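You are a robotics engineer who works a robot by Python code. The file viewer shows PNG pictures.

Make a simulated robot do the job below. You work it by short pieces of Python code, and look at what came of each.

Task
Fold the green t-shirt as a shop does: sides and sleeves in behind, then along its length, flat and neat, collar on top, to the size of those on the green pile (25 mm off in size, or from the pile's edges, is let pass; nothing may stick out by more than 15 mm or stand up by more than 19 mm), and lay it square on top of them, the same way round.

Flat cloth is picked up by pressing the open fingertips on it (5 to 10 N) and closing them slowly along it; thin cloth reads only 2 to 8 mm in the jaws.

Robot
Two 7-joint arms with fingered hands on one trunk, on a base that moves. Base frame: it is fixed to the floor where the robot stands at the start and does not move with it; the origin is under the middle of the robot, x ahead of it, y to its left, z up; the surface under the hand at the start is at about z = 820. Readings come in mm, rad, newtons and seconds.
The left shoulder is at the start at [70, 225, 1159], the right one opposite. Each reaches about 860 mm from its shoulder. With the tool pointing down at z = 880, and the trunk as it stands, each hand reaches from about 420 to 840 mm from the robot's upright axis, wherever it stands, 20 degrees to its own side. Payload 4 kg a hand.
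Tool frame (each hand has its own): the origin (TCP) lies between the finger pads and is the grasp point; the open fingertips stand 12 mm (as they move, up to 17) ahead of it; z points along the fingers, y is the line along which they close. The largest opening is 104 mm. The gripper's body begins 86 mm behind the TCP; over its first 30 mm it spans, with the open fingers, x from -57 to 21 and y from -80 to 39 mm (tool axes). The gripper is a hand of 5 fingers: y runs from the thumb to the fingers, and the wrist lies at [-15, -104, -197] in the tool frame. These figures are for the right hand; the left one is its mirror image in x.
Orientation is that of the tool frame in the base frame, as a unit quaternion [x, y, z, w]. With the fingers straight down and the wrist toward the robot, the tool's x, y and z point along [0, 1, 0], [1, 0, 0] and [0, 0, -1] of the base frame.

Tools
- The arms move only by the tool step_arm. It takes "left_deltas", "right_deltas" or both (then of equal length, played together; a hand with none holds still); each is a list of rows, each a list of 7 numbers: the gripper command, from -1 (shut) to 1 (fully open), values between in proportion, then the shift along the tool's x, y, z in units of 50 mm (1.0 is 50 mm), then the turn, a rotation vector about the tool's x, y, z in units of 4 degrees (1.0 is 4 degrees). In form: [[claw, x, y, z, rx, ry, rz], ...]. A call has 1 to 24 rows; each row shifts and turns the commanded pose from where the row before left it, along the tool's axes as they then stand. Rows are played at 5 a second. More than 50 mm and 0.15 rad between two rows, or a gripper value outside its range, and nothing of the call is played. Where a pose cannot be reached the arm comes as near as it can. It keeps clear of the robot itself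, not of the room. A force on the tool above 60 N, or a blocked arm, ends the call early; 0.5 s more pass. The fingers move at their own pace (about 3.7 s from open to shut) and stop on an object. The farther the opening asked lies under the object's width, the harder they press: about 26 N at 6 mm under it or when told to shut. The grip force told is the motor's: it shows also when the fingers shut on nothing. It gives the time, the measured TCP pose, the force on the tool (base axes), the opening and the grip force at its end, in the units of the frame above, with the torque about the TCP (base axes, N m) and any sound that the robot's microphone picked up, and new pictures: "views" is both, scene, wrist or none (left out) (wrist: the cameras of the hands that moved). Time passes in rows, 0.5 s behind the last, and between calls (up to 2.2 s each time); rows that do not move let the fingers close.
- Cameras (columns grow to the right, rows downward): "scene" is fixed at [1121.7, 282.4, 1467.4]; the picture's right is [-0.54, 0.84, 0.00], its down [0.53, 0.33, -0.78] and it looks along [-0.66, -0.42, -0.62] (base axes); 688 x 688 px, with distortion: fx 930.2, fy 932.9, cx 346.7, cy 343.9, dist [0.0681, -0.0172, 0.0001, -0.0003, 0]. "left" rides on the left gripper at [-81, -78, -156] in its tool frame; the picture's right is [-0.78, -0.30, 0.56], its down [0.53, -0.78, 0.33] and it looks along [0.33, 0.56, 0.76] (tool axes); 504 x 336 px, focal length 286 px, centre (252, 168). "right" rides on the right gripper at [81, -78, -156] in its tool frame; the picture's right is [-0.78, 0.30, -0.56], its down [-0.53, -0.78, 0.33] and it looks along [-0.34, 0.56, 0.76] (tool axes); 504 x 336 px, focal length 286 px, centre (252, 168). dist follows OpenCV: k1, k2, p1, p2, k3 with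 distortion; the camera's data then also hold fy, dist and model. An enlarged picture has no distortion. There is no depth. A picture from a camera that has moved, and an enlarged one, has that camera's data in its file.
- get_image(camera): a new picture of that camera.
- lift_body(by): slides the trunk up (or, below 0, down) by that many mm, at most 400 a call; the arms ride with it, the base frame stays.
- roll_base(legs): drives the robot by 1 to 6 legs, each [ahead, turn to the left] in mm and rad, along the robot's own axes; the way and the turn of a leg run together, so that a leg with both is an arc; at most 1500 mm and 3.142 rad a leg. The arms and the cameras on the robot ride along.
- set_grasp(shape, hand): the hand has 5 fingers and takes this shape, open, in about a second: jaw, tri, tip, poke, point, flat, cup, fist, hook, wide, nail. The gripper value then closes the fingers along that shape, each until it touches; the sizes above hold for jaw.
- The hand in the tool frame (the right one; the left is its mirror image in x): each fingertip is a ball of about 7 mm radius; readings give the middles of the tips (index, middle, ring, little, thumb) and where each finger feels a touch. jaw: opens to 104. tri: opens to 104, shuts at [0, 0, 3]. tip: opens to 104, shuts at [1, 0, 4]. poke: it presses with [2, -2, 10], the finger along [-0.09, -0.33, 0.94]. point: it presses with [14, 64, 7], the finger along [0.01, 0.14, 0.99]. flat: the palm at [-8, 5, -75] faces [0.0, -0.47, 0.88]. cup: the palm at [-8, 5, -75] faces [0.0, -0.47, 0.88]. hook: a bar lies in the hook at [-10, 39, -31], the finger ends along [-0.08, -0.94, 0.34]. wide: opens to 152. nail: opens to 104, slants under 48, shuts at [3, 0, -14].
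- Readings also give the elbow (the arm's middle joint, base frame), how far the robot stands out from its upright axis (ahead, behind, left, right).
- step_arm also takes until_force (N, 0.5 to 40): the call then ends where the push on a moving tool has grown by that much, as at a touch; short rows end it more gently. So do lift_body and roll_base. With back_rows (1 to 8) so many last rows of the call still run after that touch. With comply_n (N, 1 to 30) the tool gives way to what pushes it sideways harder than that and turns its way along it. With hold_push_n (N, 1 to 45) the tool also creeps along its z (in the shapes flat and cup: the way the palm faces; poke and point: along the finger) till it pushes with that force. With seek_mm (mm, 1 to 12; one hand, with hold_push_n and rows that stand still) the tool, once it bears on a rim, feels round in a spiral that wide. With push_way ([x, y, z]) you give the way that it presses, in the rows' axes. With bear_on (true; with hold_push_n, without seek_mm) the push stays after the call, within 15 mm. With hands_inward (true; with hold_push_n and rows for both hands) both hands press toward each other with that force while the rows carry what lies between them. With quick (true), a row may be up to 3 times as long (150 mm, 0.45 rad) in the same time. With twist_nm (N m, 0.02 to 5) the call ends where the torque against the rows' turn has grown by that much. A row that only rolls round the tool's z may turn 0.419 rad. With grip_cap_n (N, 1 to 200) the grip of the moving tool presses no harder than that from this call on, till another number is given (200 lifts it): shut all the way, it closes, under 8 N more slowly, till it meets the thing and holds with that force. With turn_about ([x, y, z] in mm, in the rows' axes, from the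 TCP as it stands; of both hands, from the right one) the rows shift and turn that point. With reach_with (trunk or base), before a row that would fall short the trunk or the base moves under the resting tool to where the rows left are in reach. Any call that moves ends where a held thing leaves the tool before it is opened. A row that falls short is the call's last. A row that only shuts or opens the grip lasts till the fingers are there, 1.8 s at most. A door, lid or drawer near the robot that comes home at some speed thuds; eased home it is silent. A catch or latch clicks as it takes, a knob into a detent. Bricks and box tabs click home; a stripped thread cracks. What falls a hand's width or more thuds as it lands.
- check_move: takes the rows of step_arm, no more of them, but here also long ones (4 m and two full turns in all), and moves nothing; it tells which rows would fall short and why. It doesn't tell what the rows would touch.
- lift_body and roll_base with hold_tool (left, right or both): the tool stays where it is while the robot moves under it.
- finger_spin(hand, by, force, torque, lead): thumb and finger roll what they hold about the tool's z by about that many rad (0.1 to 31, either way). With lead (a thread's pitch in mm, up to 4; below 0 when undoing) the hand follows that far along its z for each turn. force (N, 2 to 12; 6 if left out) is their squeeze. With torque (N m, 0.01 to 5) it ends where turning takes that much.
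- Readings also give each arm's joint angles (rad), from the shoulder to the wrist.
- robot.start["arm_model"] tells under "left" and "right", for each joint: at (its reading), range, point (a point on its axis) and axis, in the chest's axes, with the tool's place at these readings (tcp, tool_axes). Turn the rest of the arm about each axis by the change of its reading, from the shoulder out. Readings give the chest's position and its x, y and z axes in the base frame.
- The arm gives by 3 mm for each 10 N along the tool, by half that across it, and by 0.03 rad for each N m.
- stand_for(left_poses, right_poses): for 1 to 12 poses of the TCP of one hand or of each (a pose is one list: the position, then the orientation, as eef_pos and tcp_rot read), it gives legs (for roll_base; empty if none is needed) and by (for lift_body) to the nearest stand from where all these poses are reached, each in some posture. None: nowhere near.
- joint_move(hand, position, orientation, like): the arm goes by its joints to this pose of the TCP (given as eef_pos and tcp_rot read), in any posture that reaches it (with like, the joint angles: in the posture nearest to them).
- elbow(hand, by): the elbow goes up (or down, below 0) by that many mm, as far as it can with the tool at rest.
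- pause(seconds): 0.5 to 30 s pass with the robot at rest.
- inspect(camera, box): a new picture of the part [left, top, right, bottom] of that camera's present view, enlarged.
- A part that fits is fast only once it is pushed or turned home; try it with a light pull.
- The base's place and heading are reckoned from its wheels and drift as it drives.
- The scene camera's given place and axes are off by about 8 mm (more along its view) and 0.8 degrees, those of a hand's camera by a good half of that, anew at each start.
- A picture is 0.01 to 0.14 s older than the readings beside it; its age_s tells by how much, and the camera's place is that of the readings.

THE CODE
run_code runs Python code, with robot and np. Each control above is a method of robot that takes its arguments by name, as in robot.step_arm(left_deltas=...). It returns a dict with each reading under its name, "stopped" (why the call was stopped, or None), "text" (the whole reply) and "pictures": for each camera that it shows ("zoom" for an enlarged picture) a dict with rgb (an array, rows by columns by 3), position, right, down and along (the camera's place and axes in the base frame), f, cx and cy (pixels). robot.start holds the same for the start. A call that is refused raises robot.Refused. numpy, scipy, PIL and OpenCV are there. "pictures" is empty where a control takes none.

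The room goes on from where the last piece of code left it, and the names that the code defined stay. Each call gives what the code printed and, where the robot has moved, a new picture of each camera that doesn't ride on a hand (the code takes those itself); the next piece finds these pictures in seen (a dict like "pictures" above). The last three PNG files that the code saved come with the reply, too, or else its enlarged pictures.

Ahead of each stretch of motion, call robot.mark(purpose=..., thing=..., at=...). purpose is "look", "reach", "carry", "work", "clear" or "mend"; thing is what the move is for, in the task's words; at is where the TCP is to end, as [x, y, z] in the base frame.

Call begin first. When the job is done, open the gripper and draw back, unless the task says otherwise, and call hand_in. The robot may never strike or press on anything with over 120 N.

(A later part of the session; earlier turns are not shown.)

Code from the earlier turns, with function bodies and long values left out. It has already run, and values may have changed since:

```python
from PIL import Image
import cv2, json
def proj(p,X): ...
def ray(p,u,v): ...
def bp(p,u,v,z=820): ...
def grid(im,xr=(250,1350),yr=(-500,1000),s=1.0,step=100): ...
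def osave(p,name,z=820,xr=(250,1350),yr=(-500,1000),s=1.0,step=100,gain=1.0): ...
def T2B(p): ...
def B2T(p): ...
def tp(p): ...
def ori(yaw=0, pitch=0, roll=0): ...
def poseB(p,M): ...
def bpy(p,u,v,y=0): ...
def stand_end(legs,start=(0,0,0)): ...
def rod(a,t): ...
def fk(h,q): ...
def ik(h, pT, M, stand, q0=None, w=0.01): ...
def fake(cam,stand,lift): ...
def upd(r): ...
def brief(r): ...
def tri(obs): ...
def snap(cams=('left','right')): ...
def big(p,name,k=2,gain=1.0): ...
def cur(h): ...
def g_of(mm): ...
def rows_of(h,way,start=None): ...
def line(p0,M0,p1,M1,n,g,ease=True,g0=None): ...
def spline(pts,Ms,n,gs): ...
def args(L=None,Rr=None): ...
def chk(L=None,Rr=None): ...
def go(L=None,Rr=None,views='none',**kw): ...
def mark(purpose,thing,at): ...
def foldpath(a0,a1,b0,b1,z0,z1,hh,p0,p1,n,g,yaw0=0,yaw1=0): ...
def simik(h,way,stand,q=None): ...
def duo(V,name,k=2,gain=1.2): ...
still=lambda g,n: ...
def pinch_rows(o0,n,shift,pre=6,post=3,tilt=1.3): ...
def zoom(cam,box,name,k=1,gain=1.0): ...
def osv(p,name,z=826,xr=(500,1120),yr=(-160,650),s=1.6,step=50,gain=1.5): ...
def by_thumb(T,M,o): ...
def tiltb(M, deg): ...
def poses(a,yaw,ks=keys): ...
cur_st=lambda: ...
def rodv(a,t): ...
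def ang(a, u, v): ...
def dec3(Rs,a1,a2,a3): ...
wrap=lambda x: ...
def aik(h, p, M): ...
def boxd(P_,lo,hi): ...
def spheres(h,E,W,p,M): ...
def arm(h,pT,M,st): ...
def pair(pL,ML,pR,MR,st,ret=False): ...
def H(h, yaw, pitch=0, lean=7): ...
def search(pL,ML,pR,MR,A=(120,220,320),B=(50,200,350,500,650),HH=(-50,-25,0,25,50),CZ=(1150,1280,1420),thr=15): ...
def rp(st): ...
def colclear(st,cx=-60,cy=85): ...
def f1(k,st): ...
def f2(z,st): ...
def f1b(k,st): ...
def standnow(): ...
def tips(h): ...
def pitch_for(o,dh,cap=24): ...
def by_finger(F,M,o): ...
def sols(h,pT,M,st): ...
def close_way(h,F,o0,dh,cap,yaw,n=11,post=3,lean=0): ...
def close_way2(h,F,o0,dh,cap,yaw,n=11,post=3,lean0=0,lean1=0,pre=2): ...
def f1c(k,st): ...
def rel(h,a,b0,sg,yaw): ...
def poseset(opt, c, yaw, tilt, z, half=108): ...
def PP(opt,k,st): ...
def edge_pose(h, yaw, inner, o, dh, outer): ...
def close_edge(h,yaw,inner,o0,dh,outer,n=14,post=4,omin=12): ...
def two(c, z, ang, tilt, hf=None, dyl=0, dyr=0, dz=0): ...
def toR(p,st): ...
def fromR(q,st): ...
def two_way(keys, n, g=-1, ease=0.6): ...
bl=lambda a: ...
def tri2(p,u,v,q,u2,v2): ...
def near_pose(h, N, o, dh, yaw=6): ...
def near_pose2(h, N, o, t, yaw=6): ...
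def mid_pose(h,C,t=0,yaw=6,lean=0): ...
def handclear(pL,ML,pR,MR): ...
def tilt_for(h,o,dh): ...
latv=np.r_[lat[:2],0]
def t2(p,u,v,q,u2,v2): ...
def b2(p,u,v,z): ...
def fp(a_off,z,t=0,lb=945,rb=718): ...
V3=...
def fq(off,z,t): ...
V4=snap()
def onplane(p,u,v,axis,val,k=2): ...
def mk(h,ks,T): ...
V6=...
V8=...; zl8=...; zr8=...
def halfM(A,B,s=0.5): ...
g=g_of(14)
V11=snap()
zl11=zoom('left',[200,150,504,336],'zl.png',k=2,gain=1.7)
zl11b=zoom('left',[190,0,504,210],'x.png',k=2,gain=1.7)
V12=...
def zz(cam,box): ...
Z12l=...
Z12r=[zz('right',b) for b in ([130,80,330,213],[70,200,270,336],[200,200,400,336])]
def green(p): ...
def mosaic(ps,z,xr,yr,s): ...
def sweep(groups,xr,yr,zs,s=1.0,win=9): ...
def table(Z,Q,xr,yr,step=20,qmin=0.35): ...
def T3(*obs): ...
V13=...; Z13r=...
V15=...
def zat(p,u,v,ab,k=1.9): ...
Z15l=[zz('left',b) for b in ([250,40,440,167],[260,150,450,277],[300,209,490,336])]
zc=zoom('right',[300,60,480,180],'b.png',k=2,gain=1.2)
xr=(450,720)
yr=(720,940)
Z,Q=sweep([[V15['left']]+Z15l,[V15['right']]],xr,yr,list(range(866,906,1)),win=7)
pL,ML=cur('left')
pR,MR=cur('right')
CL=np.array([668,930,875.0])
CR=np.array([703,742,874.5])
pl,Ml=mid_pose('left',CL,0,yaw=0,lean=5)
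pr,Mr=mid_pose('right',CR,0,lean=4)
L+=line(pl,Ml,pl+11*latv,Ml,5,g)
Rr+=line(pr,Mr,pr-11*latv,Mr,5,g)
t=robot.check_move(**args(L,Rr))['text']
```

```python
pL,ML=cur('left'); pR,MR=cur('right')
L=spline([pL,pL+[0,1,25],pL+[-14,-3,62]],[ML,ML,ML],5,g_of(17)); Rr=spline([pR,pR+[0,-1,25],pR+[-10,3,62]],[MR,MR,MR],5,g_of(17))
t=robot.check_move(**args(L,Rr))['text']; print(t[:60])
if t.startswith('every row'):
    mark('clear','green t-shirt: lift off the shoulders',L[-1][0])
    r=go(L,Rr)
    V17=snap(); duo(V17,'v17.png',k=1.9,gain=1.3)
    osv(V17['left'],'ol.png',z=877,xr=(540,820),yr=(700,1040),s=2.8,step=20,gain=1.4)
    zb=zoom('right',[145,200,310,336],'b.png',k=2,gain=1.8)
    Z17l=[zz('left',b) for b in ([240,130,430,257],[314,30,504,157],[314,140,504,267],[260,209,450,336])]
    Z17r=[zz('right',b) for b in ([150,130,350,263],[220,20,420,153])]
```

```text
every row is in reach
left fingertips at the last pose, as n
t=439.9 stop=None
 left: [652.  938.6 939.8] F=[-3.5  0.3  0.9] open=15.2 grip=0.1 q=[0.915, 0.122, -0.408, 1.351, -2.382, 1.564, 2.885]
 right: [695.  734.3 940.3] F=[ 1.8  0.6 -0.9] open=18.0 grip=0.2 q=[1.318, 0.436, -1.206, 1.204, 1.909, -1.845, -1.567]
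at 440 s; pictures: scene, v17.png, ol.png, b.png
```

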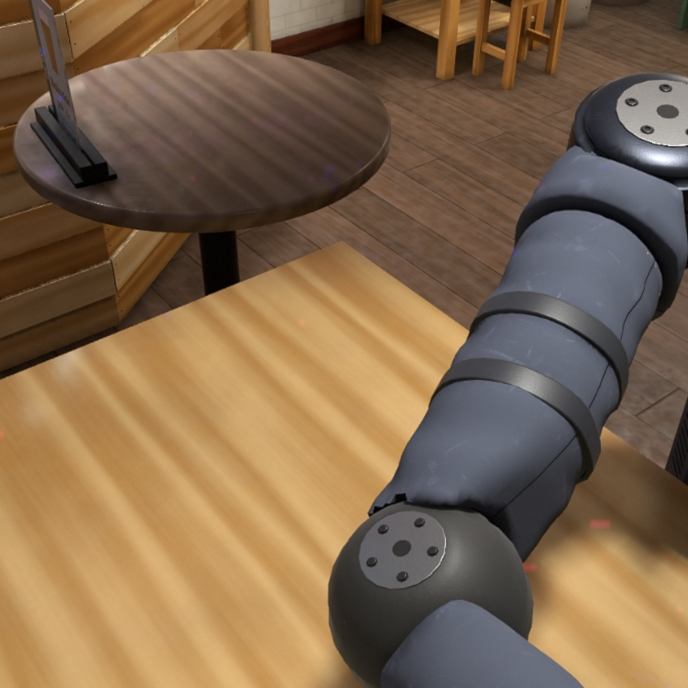

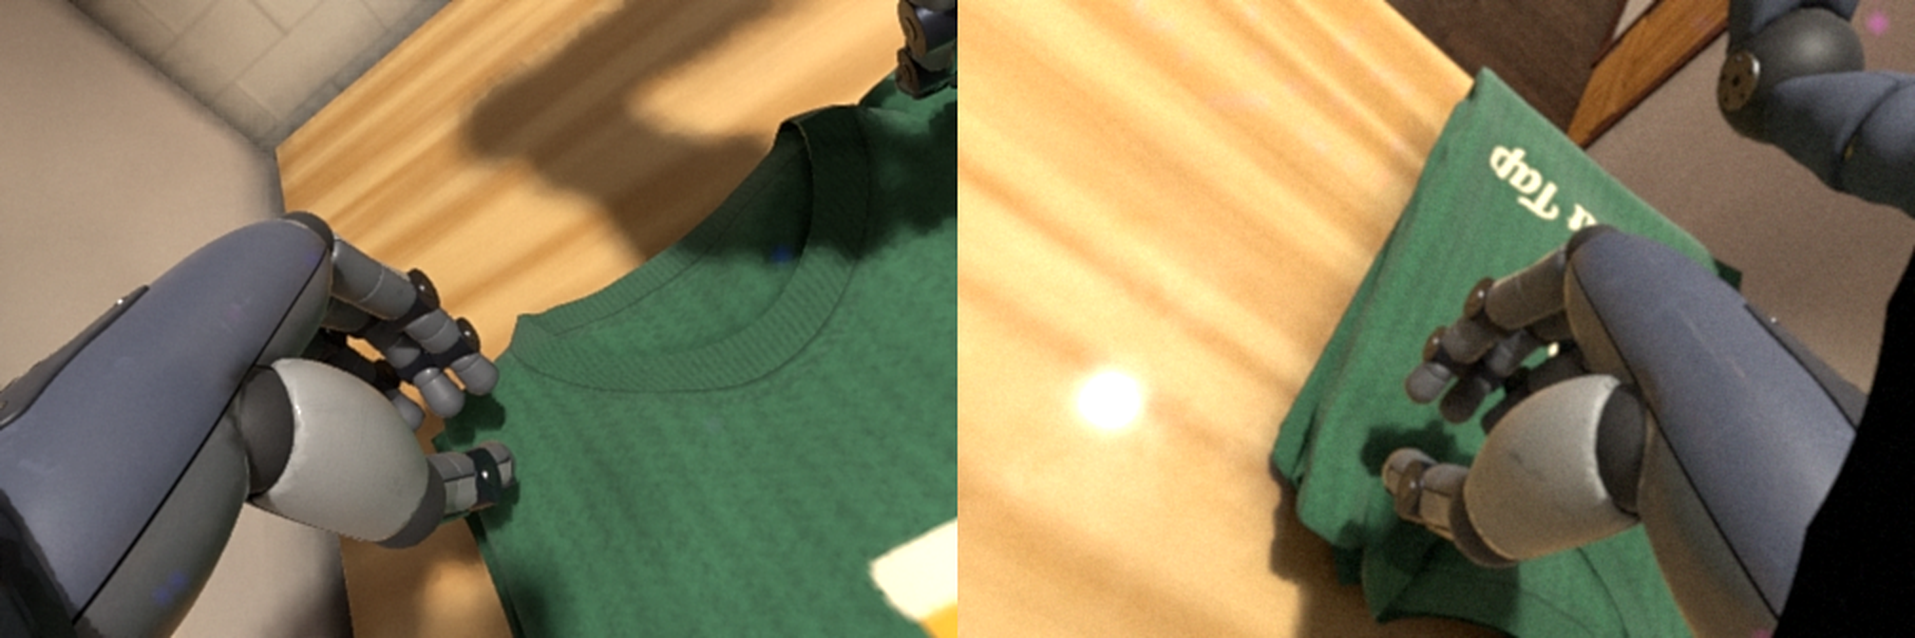

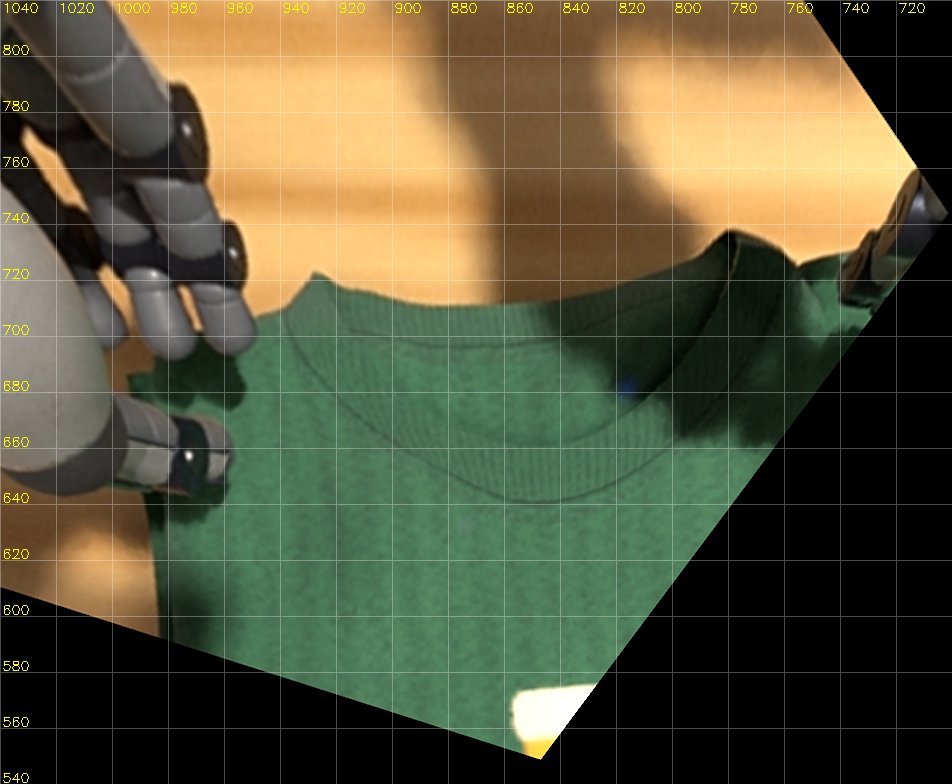

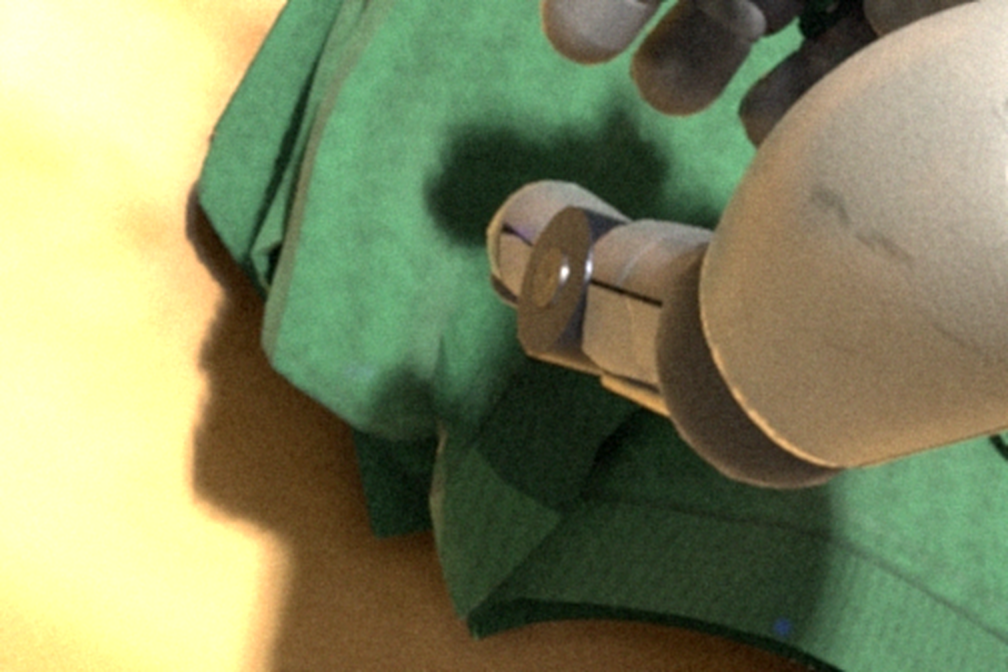

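```python
print('tip',T3((V17['left'],783,122,1.9),(zb,468,615,2)))
print('seam',T3((V17['left'],857,105,1.9),(zb,435,490,2)))
pL,ML=cur('left'); pR,MR=cur('right')
pl,Ml=mid_pose('left',[528,893,930],0,yaw=0,lean=5); pr,Mr=mid_pose('right',[560,748,930],0,lean=4)
L=line(pL,ML,pl,Ml,7,g_of(26)); Rr=line(pR,MR,pr,Mr,7,g_of(26))
print(handclear(pl,Ml,pr,Mr), pair(pl,Ml,pr,Mr,standnow()))
t=robot.check_move(**args(L,Rr))['text']; print(t[:60])
if t.startswith('every row'):
    mark('reach','green t-shirt: the chest, to smooth it',pl)
    r=go(L,Rr)
    V18=snap(); duo(V18,'v18.png',k=1.9,gain=1.3)
    Z18l=[zz('left',b) for b in ([230,0,420,127],[314,0,504,127],[260,100,450,227],[314,110,504,237],[280,209,470,336])]
    Z18r=[zz('right',b) for b in ([130,200,330,336],[150,90,350,223])]
    osv(V18['left'],'ol.png',z=880,xr=(420,780),yr=(660,1020),s=2.5,step=20,gain=1.4)
```

```text
tip (array([746.8, 775.7, 865.6]), [0.8, 0.8])
seam (array([731.9, 756.1, 872.4]), [4.7, 4.7])
(58, (np.int64(2), np.int64(2))) 57.84684255147562
every row is in reach
left fingertips at the last pose, as n
t=441.8 stop=None
 left: [528.  892.1 932.6] F=[0.  0.8 0.3] open=23.2 grip=0.0 q=[0.604, 0.3, -0.29, 1.918, -2.304, 1.744, 3.012]
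 right: [559.1 747.7 933.7] F=[ 2.4  0.4 -0.1] open=24.1 grip=0.1 q=[1.25, 0.342, -1.229, 1.513, 1.894, -1.653, -1.234]
at 442 s; pictures: scene, v18.png, ol.png
```

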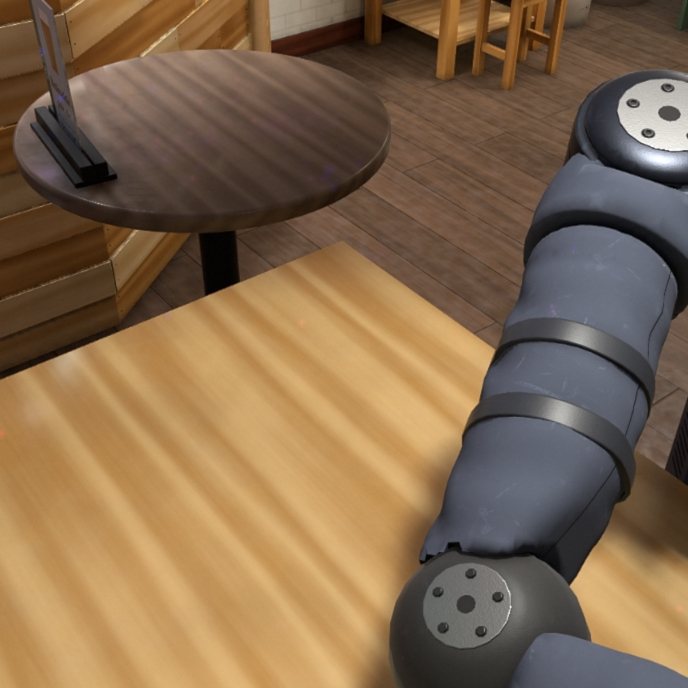

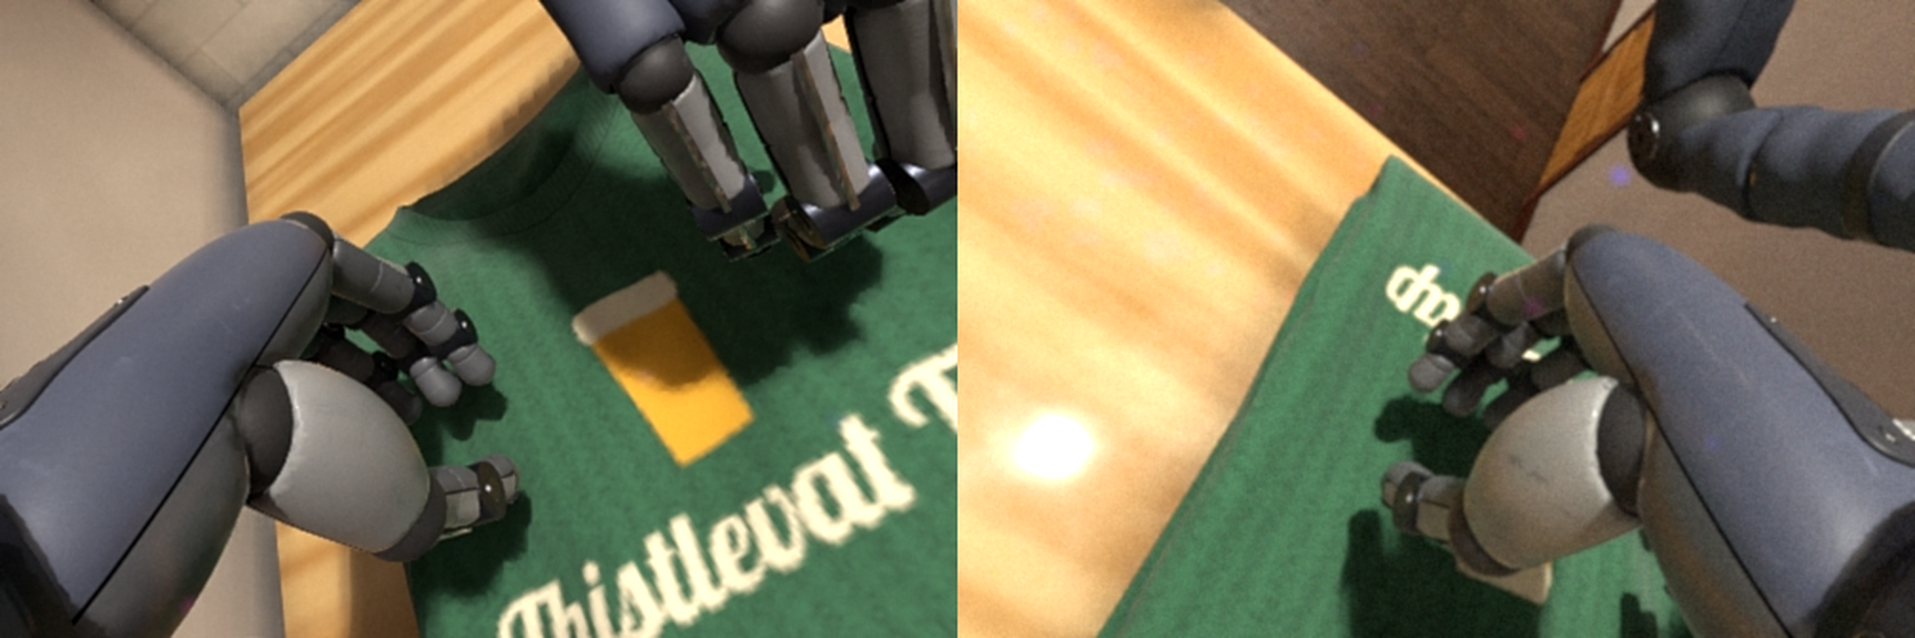

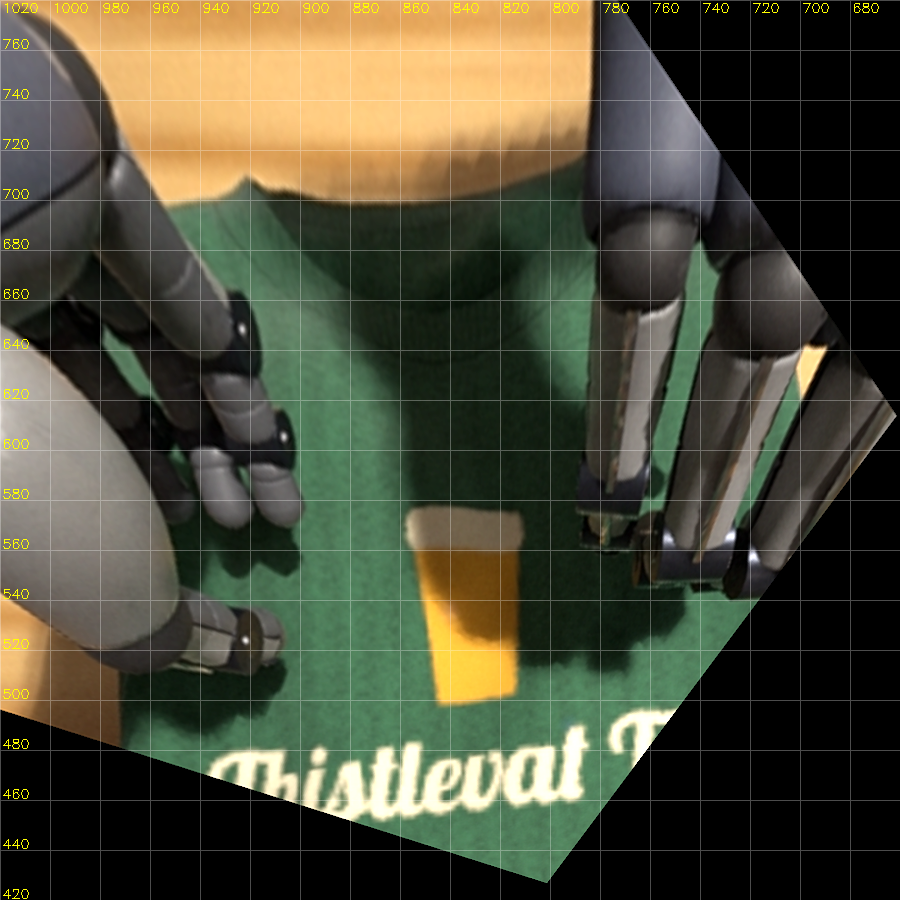

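```python
print('cup TL',T3((V18['left'],573,318,1.9),(V17['left'],872,562,1.9)))
print('foam L',T3((V18['left'],589,346,1.9),(V17['left'],912,615,1.9)))
print('cup TR',T3((V18['left'],660,269,1.9),(V18['right'],1547-958,603,1.9)))
xr=(430,740); yr=(690,990)
Z,Q=sweep([[V18['left']]+Z18l,[V17['left']]+Z17l,[V18['right']]+Z18r,[V17['right']]+Z17r],xr,yr,list(range(866,906,1)),win=7)
table(Z,Q,xr,yr,step=15,qmin=0.33)
import matplotlib; matplotlib.use('Agg')
```

```text
cup TL (array([573.4, 855.1, 885.4]), [0.2, 0.2])
foam L (array([557.9, 854.4, 884.6]), [0.0, 0.0])
cup TR (array([574.3, 823.4, 903.3]), [14.3, 14.3])
a\b   980  965  950  935  920  905  890  875  860  845  830  815  800  785  770  755  740  725  710  695
 730  905  905    .    .    .    .  885  881    .  892  892  878  879  876  880    .    .    .    .    .
 715    .    .  867    .  892  894  896  893  872  894  895  882    .  876  905  878  878  879    .    .
 700    .    .    .  870    .  895  899  898  868  905  904  887    .  885    .  901  880    .    .    .
 685    .    .    .  905  878  870    .  868  868  869    .    .  877    .  892    .  866  866    .    .
 670    .    .    .  868  868  902  868  868  872  873  876    .    .    .  874  866    .  867    .    .
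 655  902    .    .    .  869    .  880    .  873  872  873    .  876  872  872    .  894  895  890    .
 640  890  900    .  901    .  875    .    .  873  872  873  875    .  868  901    .    .  882  884  873
 625    .  881    .    .    .  867  883  896  866  873  874  875    .    .    .  876    .  874  885    .
 610  893    .    .    .    .  869  884  885  879  878  875  875  871  875    .  868  867  883  886  873
 595    .    .    .    .    .  872  872  886  884  881  878  876  871    .  868    .    .  883  888  866
 580    .    .    .    .    .  870  871  884  884  885  882  886    .    .  867  866  881  883  889    .
 565  887    .    .    .    .  880  877  876  877  886  889    .    .    .    .    .  879  881  889  886
 550    .    .    .  876  880  882  878    .    .    .    .    .    .  900    .    .  877  880  890  887
 535    .  872  874    .    .  886    .    .    .  905    .    .    .    .  880  877  877  877  891  890
 520    .  900    .    .    .    .    .    .    .    .  870    .    .    .    .    .  877  879  889  891
 505    .  901  889    .    .    .    .  894    .  903    .    .    .    .  879  878  877  878  881  890
 490    .    .  883    .  883    .    .    .    .    .    .    .  883  881  879  878  878  879  880  891
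 475    .    .    .  870    .    .    .    .    .    .    .  883  880  880  880  877  880  880  880  890
 460    .    .    .    .    .  872    .    .    .    .    .  879  879  879    .    .  880  880  881  889
 445    .    .    .    .    .    .    .    .    .    .    .    .  887    .    .  882  880  879  880  886
Traceback (most recent call last):
  File "code175", line 7, in <module>
    import matplotlib; matplotlib.use('Agg')
    ^^^^^^^^^^^^^^^^^
ModuleNotFoundError: No module named 'matplotlib'
at 442 s; pictures: none, as the robot has not moved
```

```python
def W(p,u,v,z,k=1.9): return B2T(bp(p,u/k,v/k,z))
def latp(P): return round(float(P[1]-0.128*(P[0]-391)),1)
print('pile left edge V6')
for uv in [(548,455),(541,520),(535,580),(528,620)]:
    P=W(V6['left'],*uv,851); print(np.round(P,1),latp(P))
print('pile left edge V3')
for uv in [(535,410),(555,465),(575,505)]:
    P=W(V3['left'],*uv,850); print(np.round(P,1),latp(P))
print('pile left edge V4')
for uv in [(490,560),(475,630)]:
    P=W(V4['left'],*uv,851); print(np.round(P,1),latp(P))
def strip(ps,z,ar,lr,s=4,gain=1.5):
    xs=np.arange(ar[1],ar[0],-1/s*2); ls=np.arange(lr[1],lr[0],-1/s)
    Lg,X=np.meshgrid(ls,xs); Wd=np.stack([X,Lg+0.128*(X-391),np.full_like(X,z)],-1); out=np.zeros(X.shape+(3,),np.uint8)
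    for p in ps:
        u,v,d=proj(tp(p),Wd); h,w=p['rgb'].shape[:2]; ok=(d>0)&(u>=1)&(u<w-1)&(v>=1)&(v<h-1)
        im=cv2.remap(p['rgb'],(u-0.5).astype(np.float32),(v-0.5).astype(np.float32),cv2.INTER_CUBIC); out[ok]=np.clip(im[ok]*gain,0,255)
    out=np.ascontiguousarray(out)
    for l in range(int(np.ceil(lr[0]/10))*10,lr[1],10):
        x=int((lr[1]-l)*s); out[:,x]=(out[:,x]*0.6+np.array([255,255,255])*0.4); cv2.putText(out,str(l),(x+1,10),0,0.33,(255,255,0),1)
    for a in range(int(np.ceil(ar[0]/40))*40,ar[1],40):
        y=int((ar[1]-a)*s/2); out[y,:]=(out[y,:]*0.6+np.array([255,255,255])*0.4); cv2.putText(out,str(a),(1,y-2),0,0.33,(255,255,0),1)
    return out
ar=(350,770)
im=np.hstack([strip(ps,868,ar,(925,985)) for ps in ([V3['left']],[V8['left'],zl8],[V11['left'],zl11,zl11b],[V12['left']]+Z12l,[V17['left']]+Z17l,[V18['left']]+Z18l)])
Image.fromarray(im).save('a.png')
im=np.hstack([strip(ps,868,ar,(650,710),gain=1.3) for ps in ([V6['right']],[V8['right'],zr8],[V12['right']]+Z12r,[V13['right']]+Z13r,[V17['right'],zb]+Z17r,[V18['right']]+Z18r)])
Image.fromarray(im).save('b.png')
for V in (V3,V6,V8,V11,V12,V13,V17,V18): print(np.round(B2T(V['left']['position'])),np.round(B2T(V['right']['position'])))
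```

```text
pile left edge V6
[537.3 982.1 851. ] 963.4
[474.7 973.  851. ] 962.2
[434.4 966.8 851. ] 961.2
[414.  965.2 851. ] 962.2
pile left edge V3
[426.3 961.9 850. ] 957.4
[397.2 961.3 850. ] 960.5
[376.9 958.3 850. ] 960.1
pile left edge V4
[424.7 968.  851. ] 963.7
[390.2 964.  851. ] 964.1
Traceback (most recent call last):
  File "code176", line 27, in <module>
    im=np.hstack([strip(ps,868,ar,(650,710),gain=1.3) for ps in ([V6['right']],[V8['right'],zr8],[V12['right']]+Z12r,[V13['right']]+Z13r,[V17['right'],zb]+Z17r,[V18['right']]+Z18r)])
                  ~~~~~^^^^^^^^^^^^^^^^^^^^^^^^^^^^^^
  File "code176", line 20, in strip
    x=int((lr[1]-l)*s); out[:,x]=(out[:,x]*0.6+np.array([255,255,255])*0.4); cv2.putText(out,str(l),(x+1,10),0,0.33,(255,255,0),1)
                                  ~~~^^^^^
IndexError: index 240 is out of bounds for axis 1 with size 240
at 442 s; pictures: a.png
```

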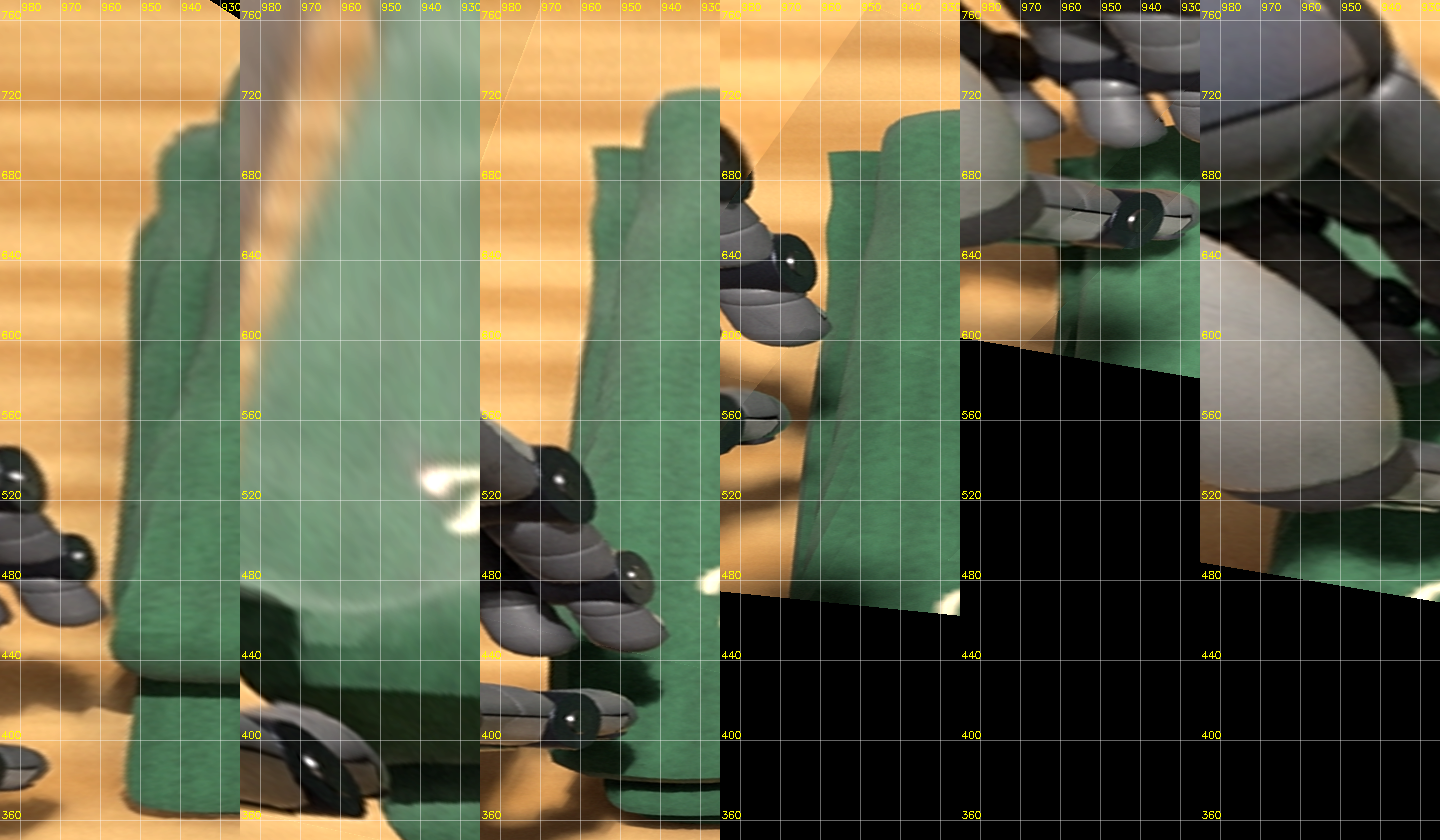

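```python
im=np.hstack([strip(ps,865,ar,(649,709),gain=1.3) for ps in ([V6['right']],[V8['right'],zr8],[V12['right']]+Z12r,[V13['right']]+Z13r,[V17['right'],zb]+Z17r,[V18['right']]+Z18r)])
Image.fromarray(im).save('b.png')
for V in (V6,V8,V12,V13,V17,V18): print(np.round(B2T(V['left']['position'])),np.round(B2T(V['right']['position'])),latp(B2T(V['right']['position'])))
Z18r2=[zz('right',b) for b in ([160,70,280,150],[110,130,230,230],[60,220,200,336])]
im=np.hstack([strip(Z18r2,865,ar,(649,709),s=6,gain=1.3)])
Image.fromarray(im).save('c.png')
```

```text
[263. 834. 975.] [ 378.  626. 1087.] 627.3
[210. 833. 964.] [ 330.  623. 1076.] 630.8
[ 472.  856. 1125.] [ 662.  662. 1124.] 627.4
[ 478.  796. 1100.] [ 785.  673. 1109.] 622.4
[ 575.  872. 1103.] [ 779.  673. 1102.] 623.0
[ 450.  826. 1095.] [ 644.  685. 1095.] 652.9
at 442 s; pictures: b.png, c.png
```

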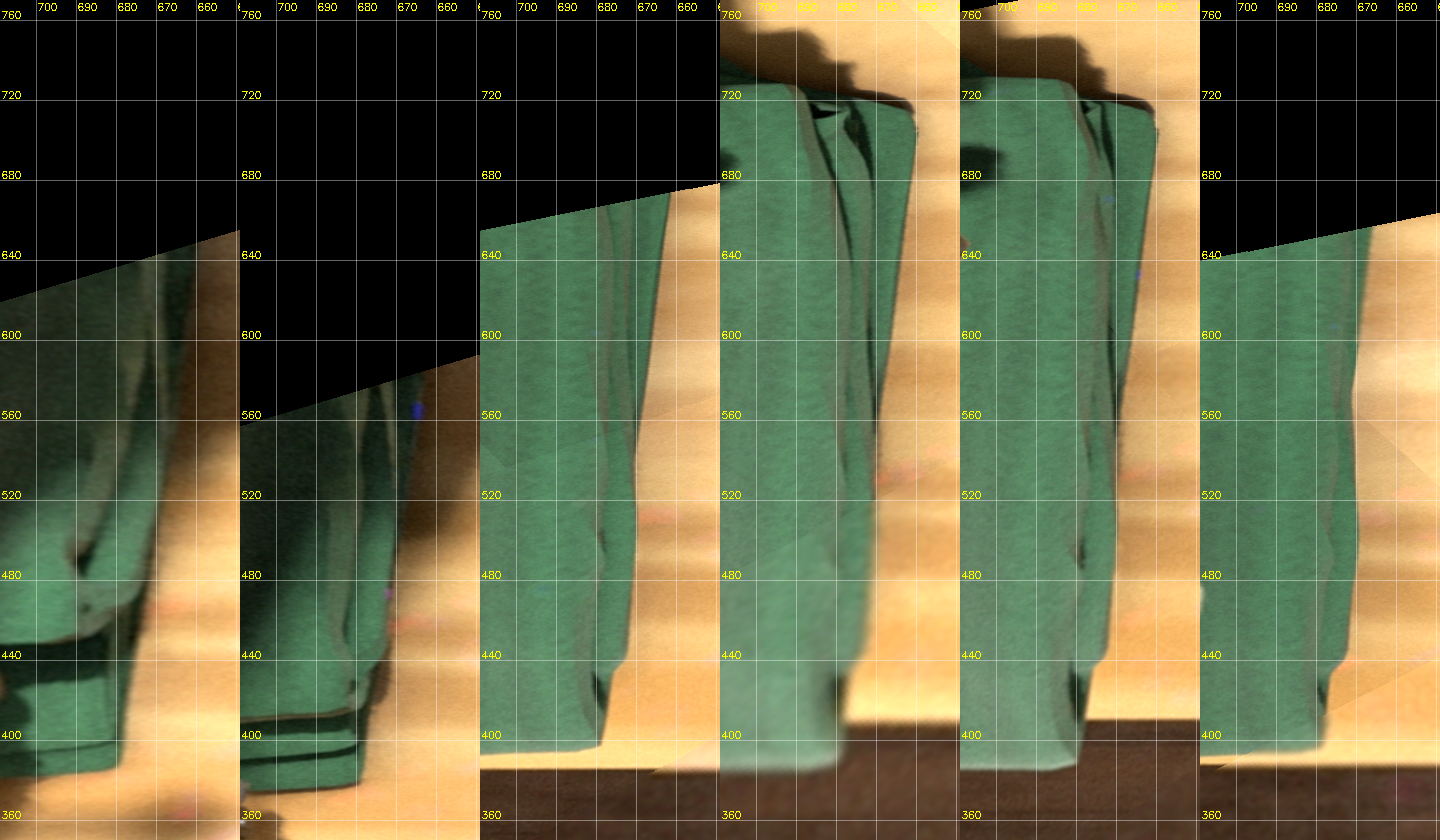

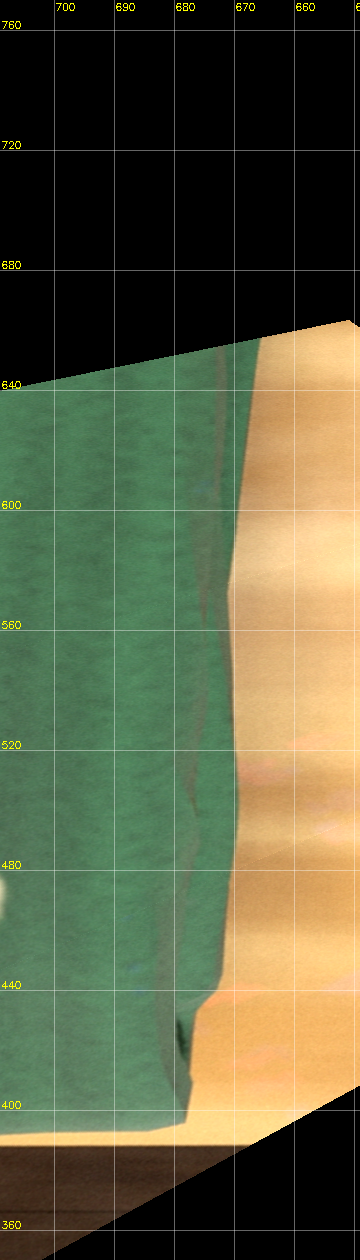

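```python
pL,ML=cur('left'); pR,MR=cur('right')
g4=g_of(34)
pl,Ml=mid_pose('left',[538,886,876.5],0,yaw=0,lean=5); pr,Mr=mid_pose('right',[555,750,876.0],0,lean=4)
L=line(pL,ML,pl,Ml,6,g4); Rr=line(pR,MR,pr,Mr,6,g4)
L+=[L[-1]]; Rr+=[Rr[-1]]
L+=line(pl,Ml,pl+6*latv,Ml,3,g4); Rr+=line(pr,Mr,pr-5*latv,Mr,3,g4)
L+=[L[-1]]; Rr+=[Rr[-1]]
el=L[-1][0]; er=Rr[-1][0]
L+=spline([el,el+[0,0,25],el+[-14,8,62]],[Ml,Ml,Ml],5,g4); Rr+=spline([er,er+[0,0,25],er+[0,-14,62]],[Mr,Mr,Mr],5,g4)
print(handclear(pl,Ml,pr,Mr))
t=robot.check_move(**args(L,Rr))['text']; print(t[:60])
if t.startswith('every row'):
    mark('work','green t-shirt: smooth the chest',el)
    r=go(L,Rr)
    V19=snap(); duo(V19,'v19.png',k=1.9,gain=1.3)
    Z19l=[zz('left',b) for b in ([230,0,420,127],[314,0,504,127],[260,100,450,227],[314,110,504,237],[280,209,470,336])]
    Z19r=[zz('right',b) for b in ([160,70,280,150],[110,130,230,230],[60,220,200,336],[130,200,330,336],[150,90,350,223])]
    osv(V19['left'],'ol.png',z=880,xr=(420,780),yr=(660,1020),s=2.5,step=20,gain=1.4)
```

```text
(45, (np.int64(2), np.int64(2)))
every row is in reach
left fingertips at the last pose, as n
t=445.4 stop=None
 left: [524.  900.8 941.6] F=[-0.5 -0.1 -1.4] open=32.3 grip=0.0 q=[0.627, 0.312, -0.272, 1.911, -2.285, 1.761, 3.016]
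 right: [555.6 731.2 941.5] F=[2.2 1.  0. ] open=33.9 grip=0.0 q=[1.246, 0.382, -1.216, 1.587, 1.915, -1.653, -1.192]
at 445 s; pictures: scene, v19.png, ol.png
```

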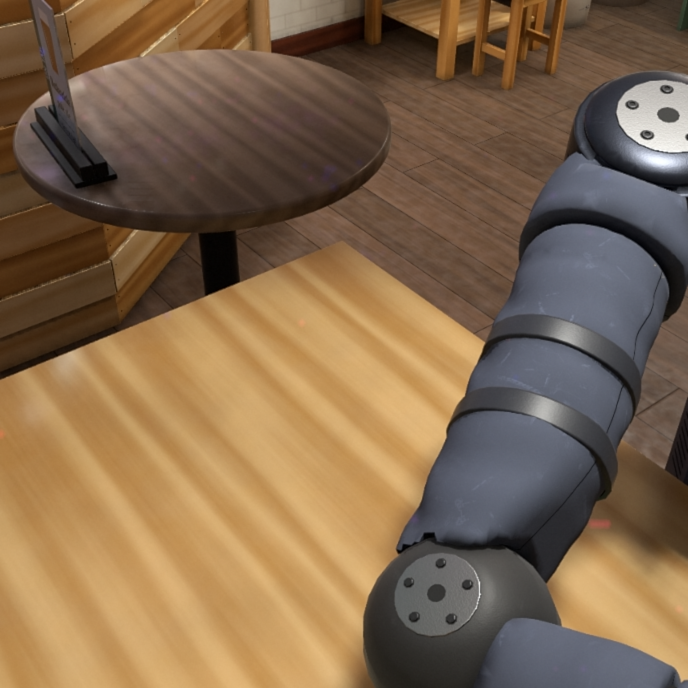

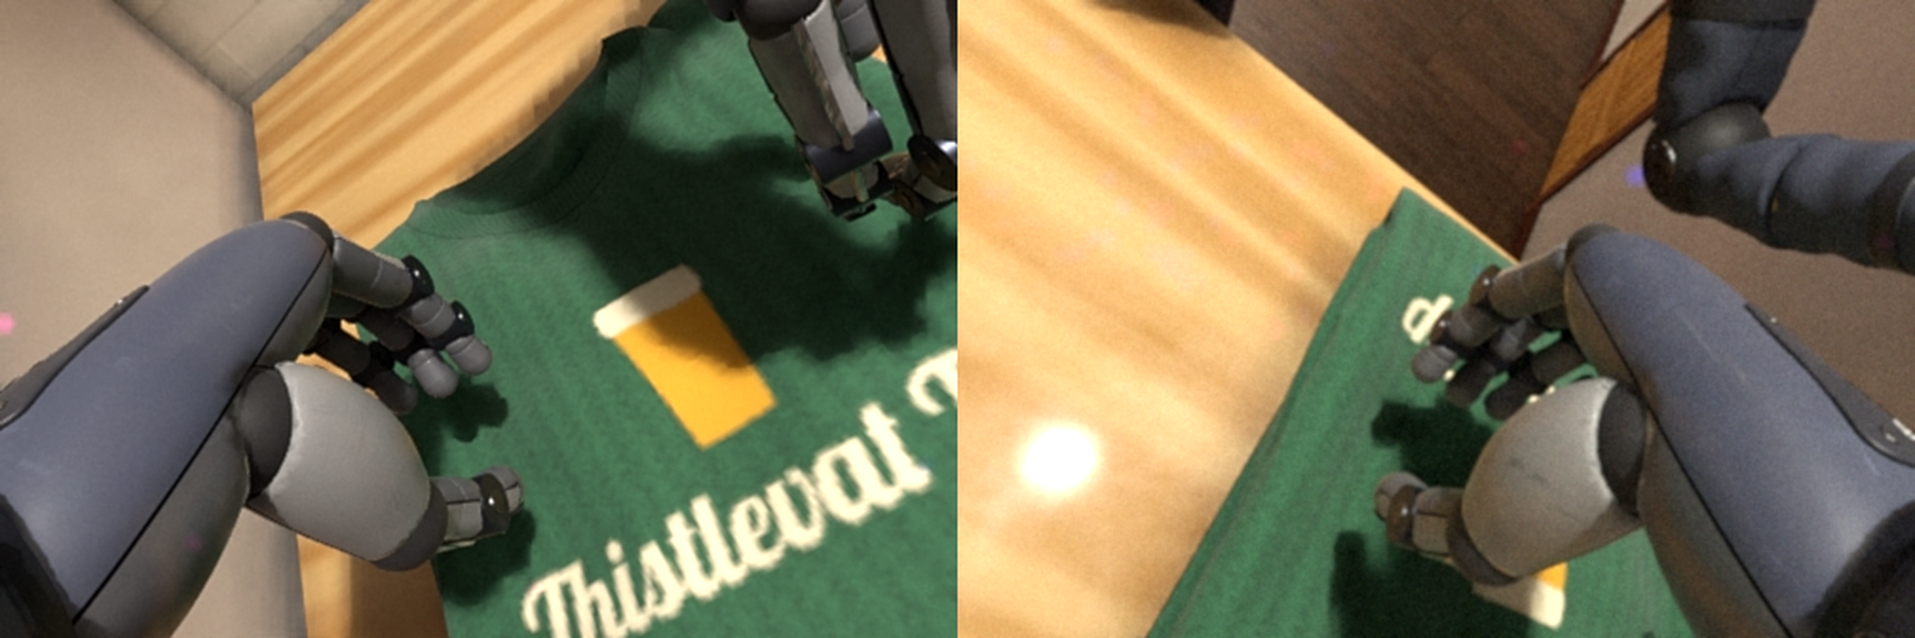

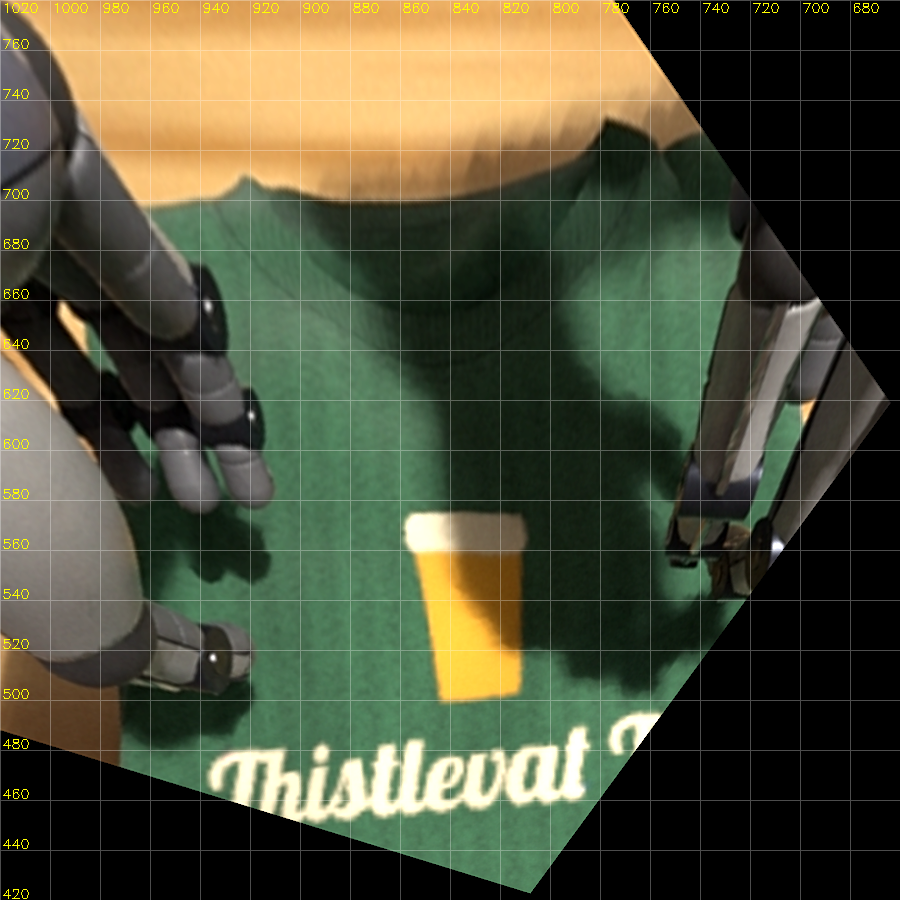

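```python
pL,ML=cur('left'); pR,MR=cur('right')
pl,Ml=mid_pose('left',[305,915,965],-18,yaw=-8,lean=0); pr,Mr=mid_pose('right',[600,560,1010],0,lean=0)
print(pair(pl,Ml,pr,Mr,standnow()))
L=spline([pL,(pL+pl)/2+np.array([0,0,18]),pl],[ML,halfM(ML,Ml),Ml],13,[g4,0.4,1.0]); Rr=spline([pR,(pR+pr)/2+np.array([0,0,10]),pr],[MR,halfM(MR,Mr),Mr],13,[g4,0.4,1.0])
t=robot.check_move(**args(L,Rr))['text']; print(t[:400])
if t.startswith('every row'):
    mark('clear','green t-shirt: hands away from the pile',pl)
    r=go(L,Rr)
    V20=snap(); duo(V20,'v20.png',k=1.9,gain=1.3)
    z20=zoom('left',[200,0,504,260],'a.png',k=2,gain=1.5)
    osv(V20['left'],'ol.png',z=879,xr=(320,800),yr=(640,1040),s=2.0,step=20,gain=1.4)
    print(B2T(V20['left']['position']))
```

```text
112.65633146736741
every row is in reach
left fingertips at the last pose, as now bent (base frame): [[618.0, 740.0, 972.0], [626.0, 755.0, 972.0], [633.0, 771.0, 976.0], [638.0, 785.0, 988.0], [579.0, 768.0, 958.0]]
right fingertips at the last pose, as now bent (base frame): [[731.0, 321.0, 1009.0], [735.0, 338.0, 1009.0], [738.0, 354.0, 1013.0], [741.0, 369.0, 1025.0], [780.0, 316.0, 1010.0]]
t=448.5 stop=None
 left: [304.2 916.5 969.2] F=[-1.3 -1.4 -3.5] open=102.0 grip=0.0 q=[0.002, 0.592, 0.565, 2.257, -1.609, 1.693, 2.581]
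 right: [ 599.7  560.7 1013.1] F=[ 2.1  1.8 -0.3] open=98.1 grip=0.1 q=[1.22, 0.925, -1.0, 2.112, 2.166, -1.709, -1.164]
[ 172.38  854.38 1094.6 ]
at 448 s; pictures: scene, v20.png, a.png, ol.png
```

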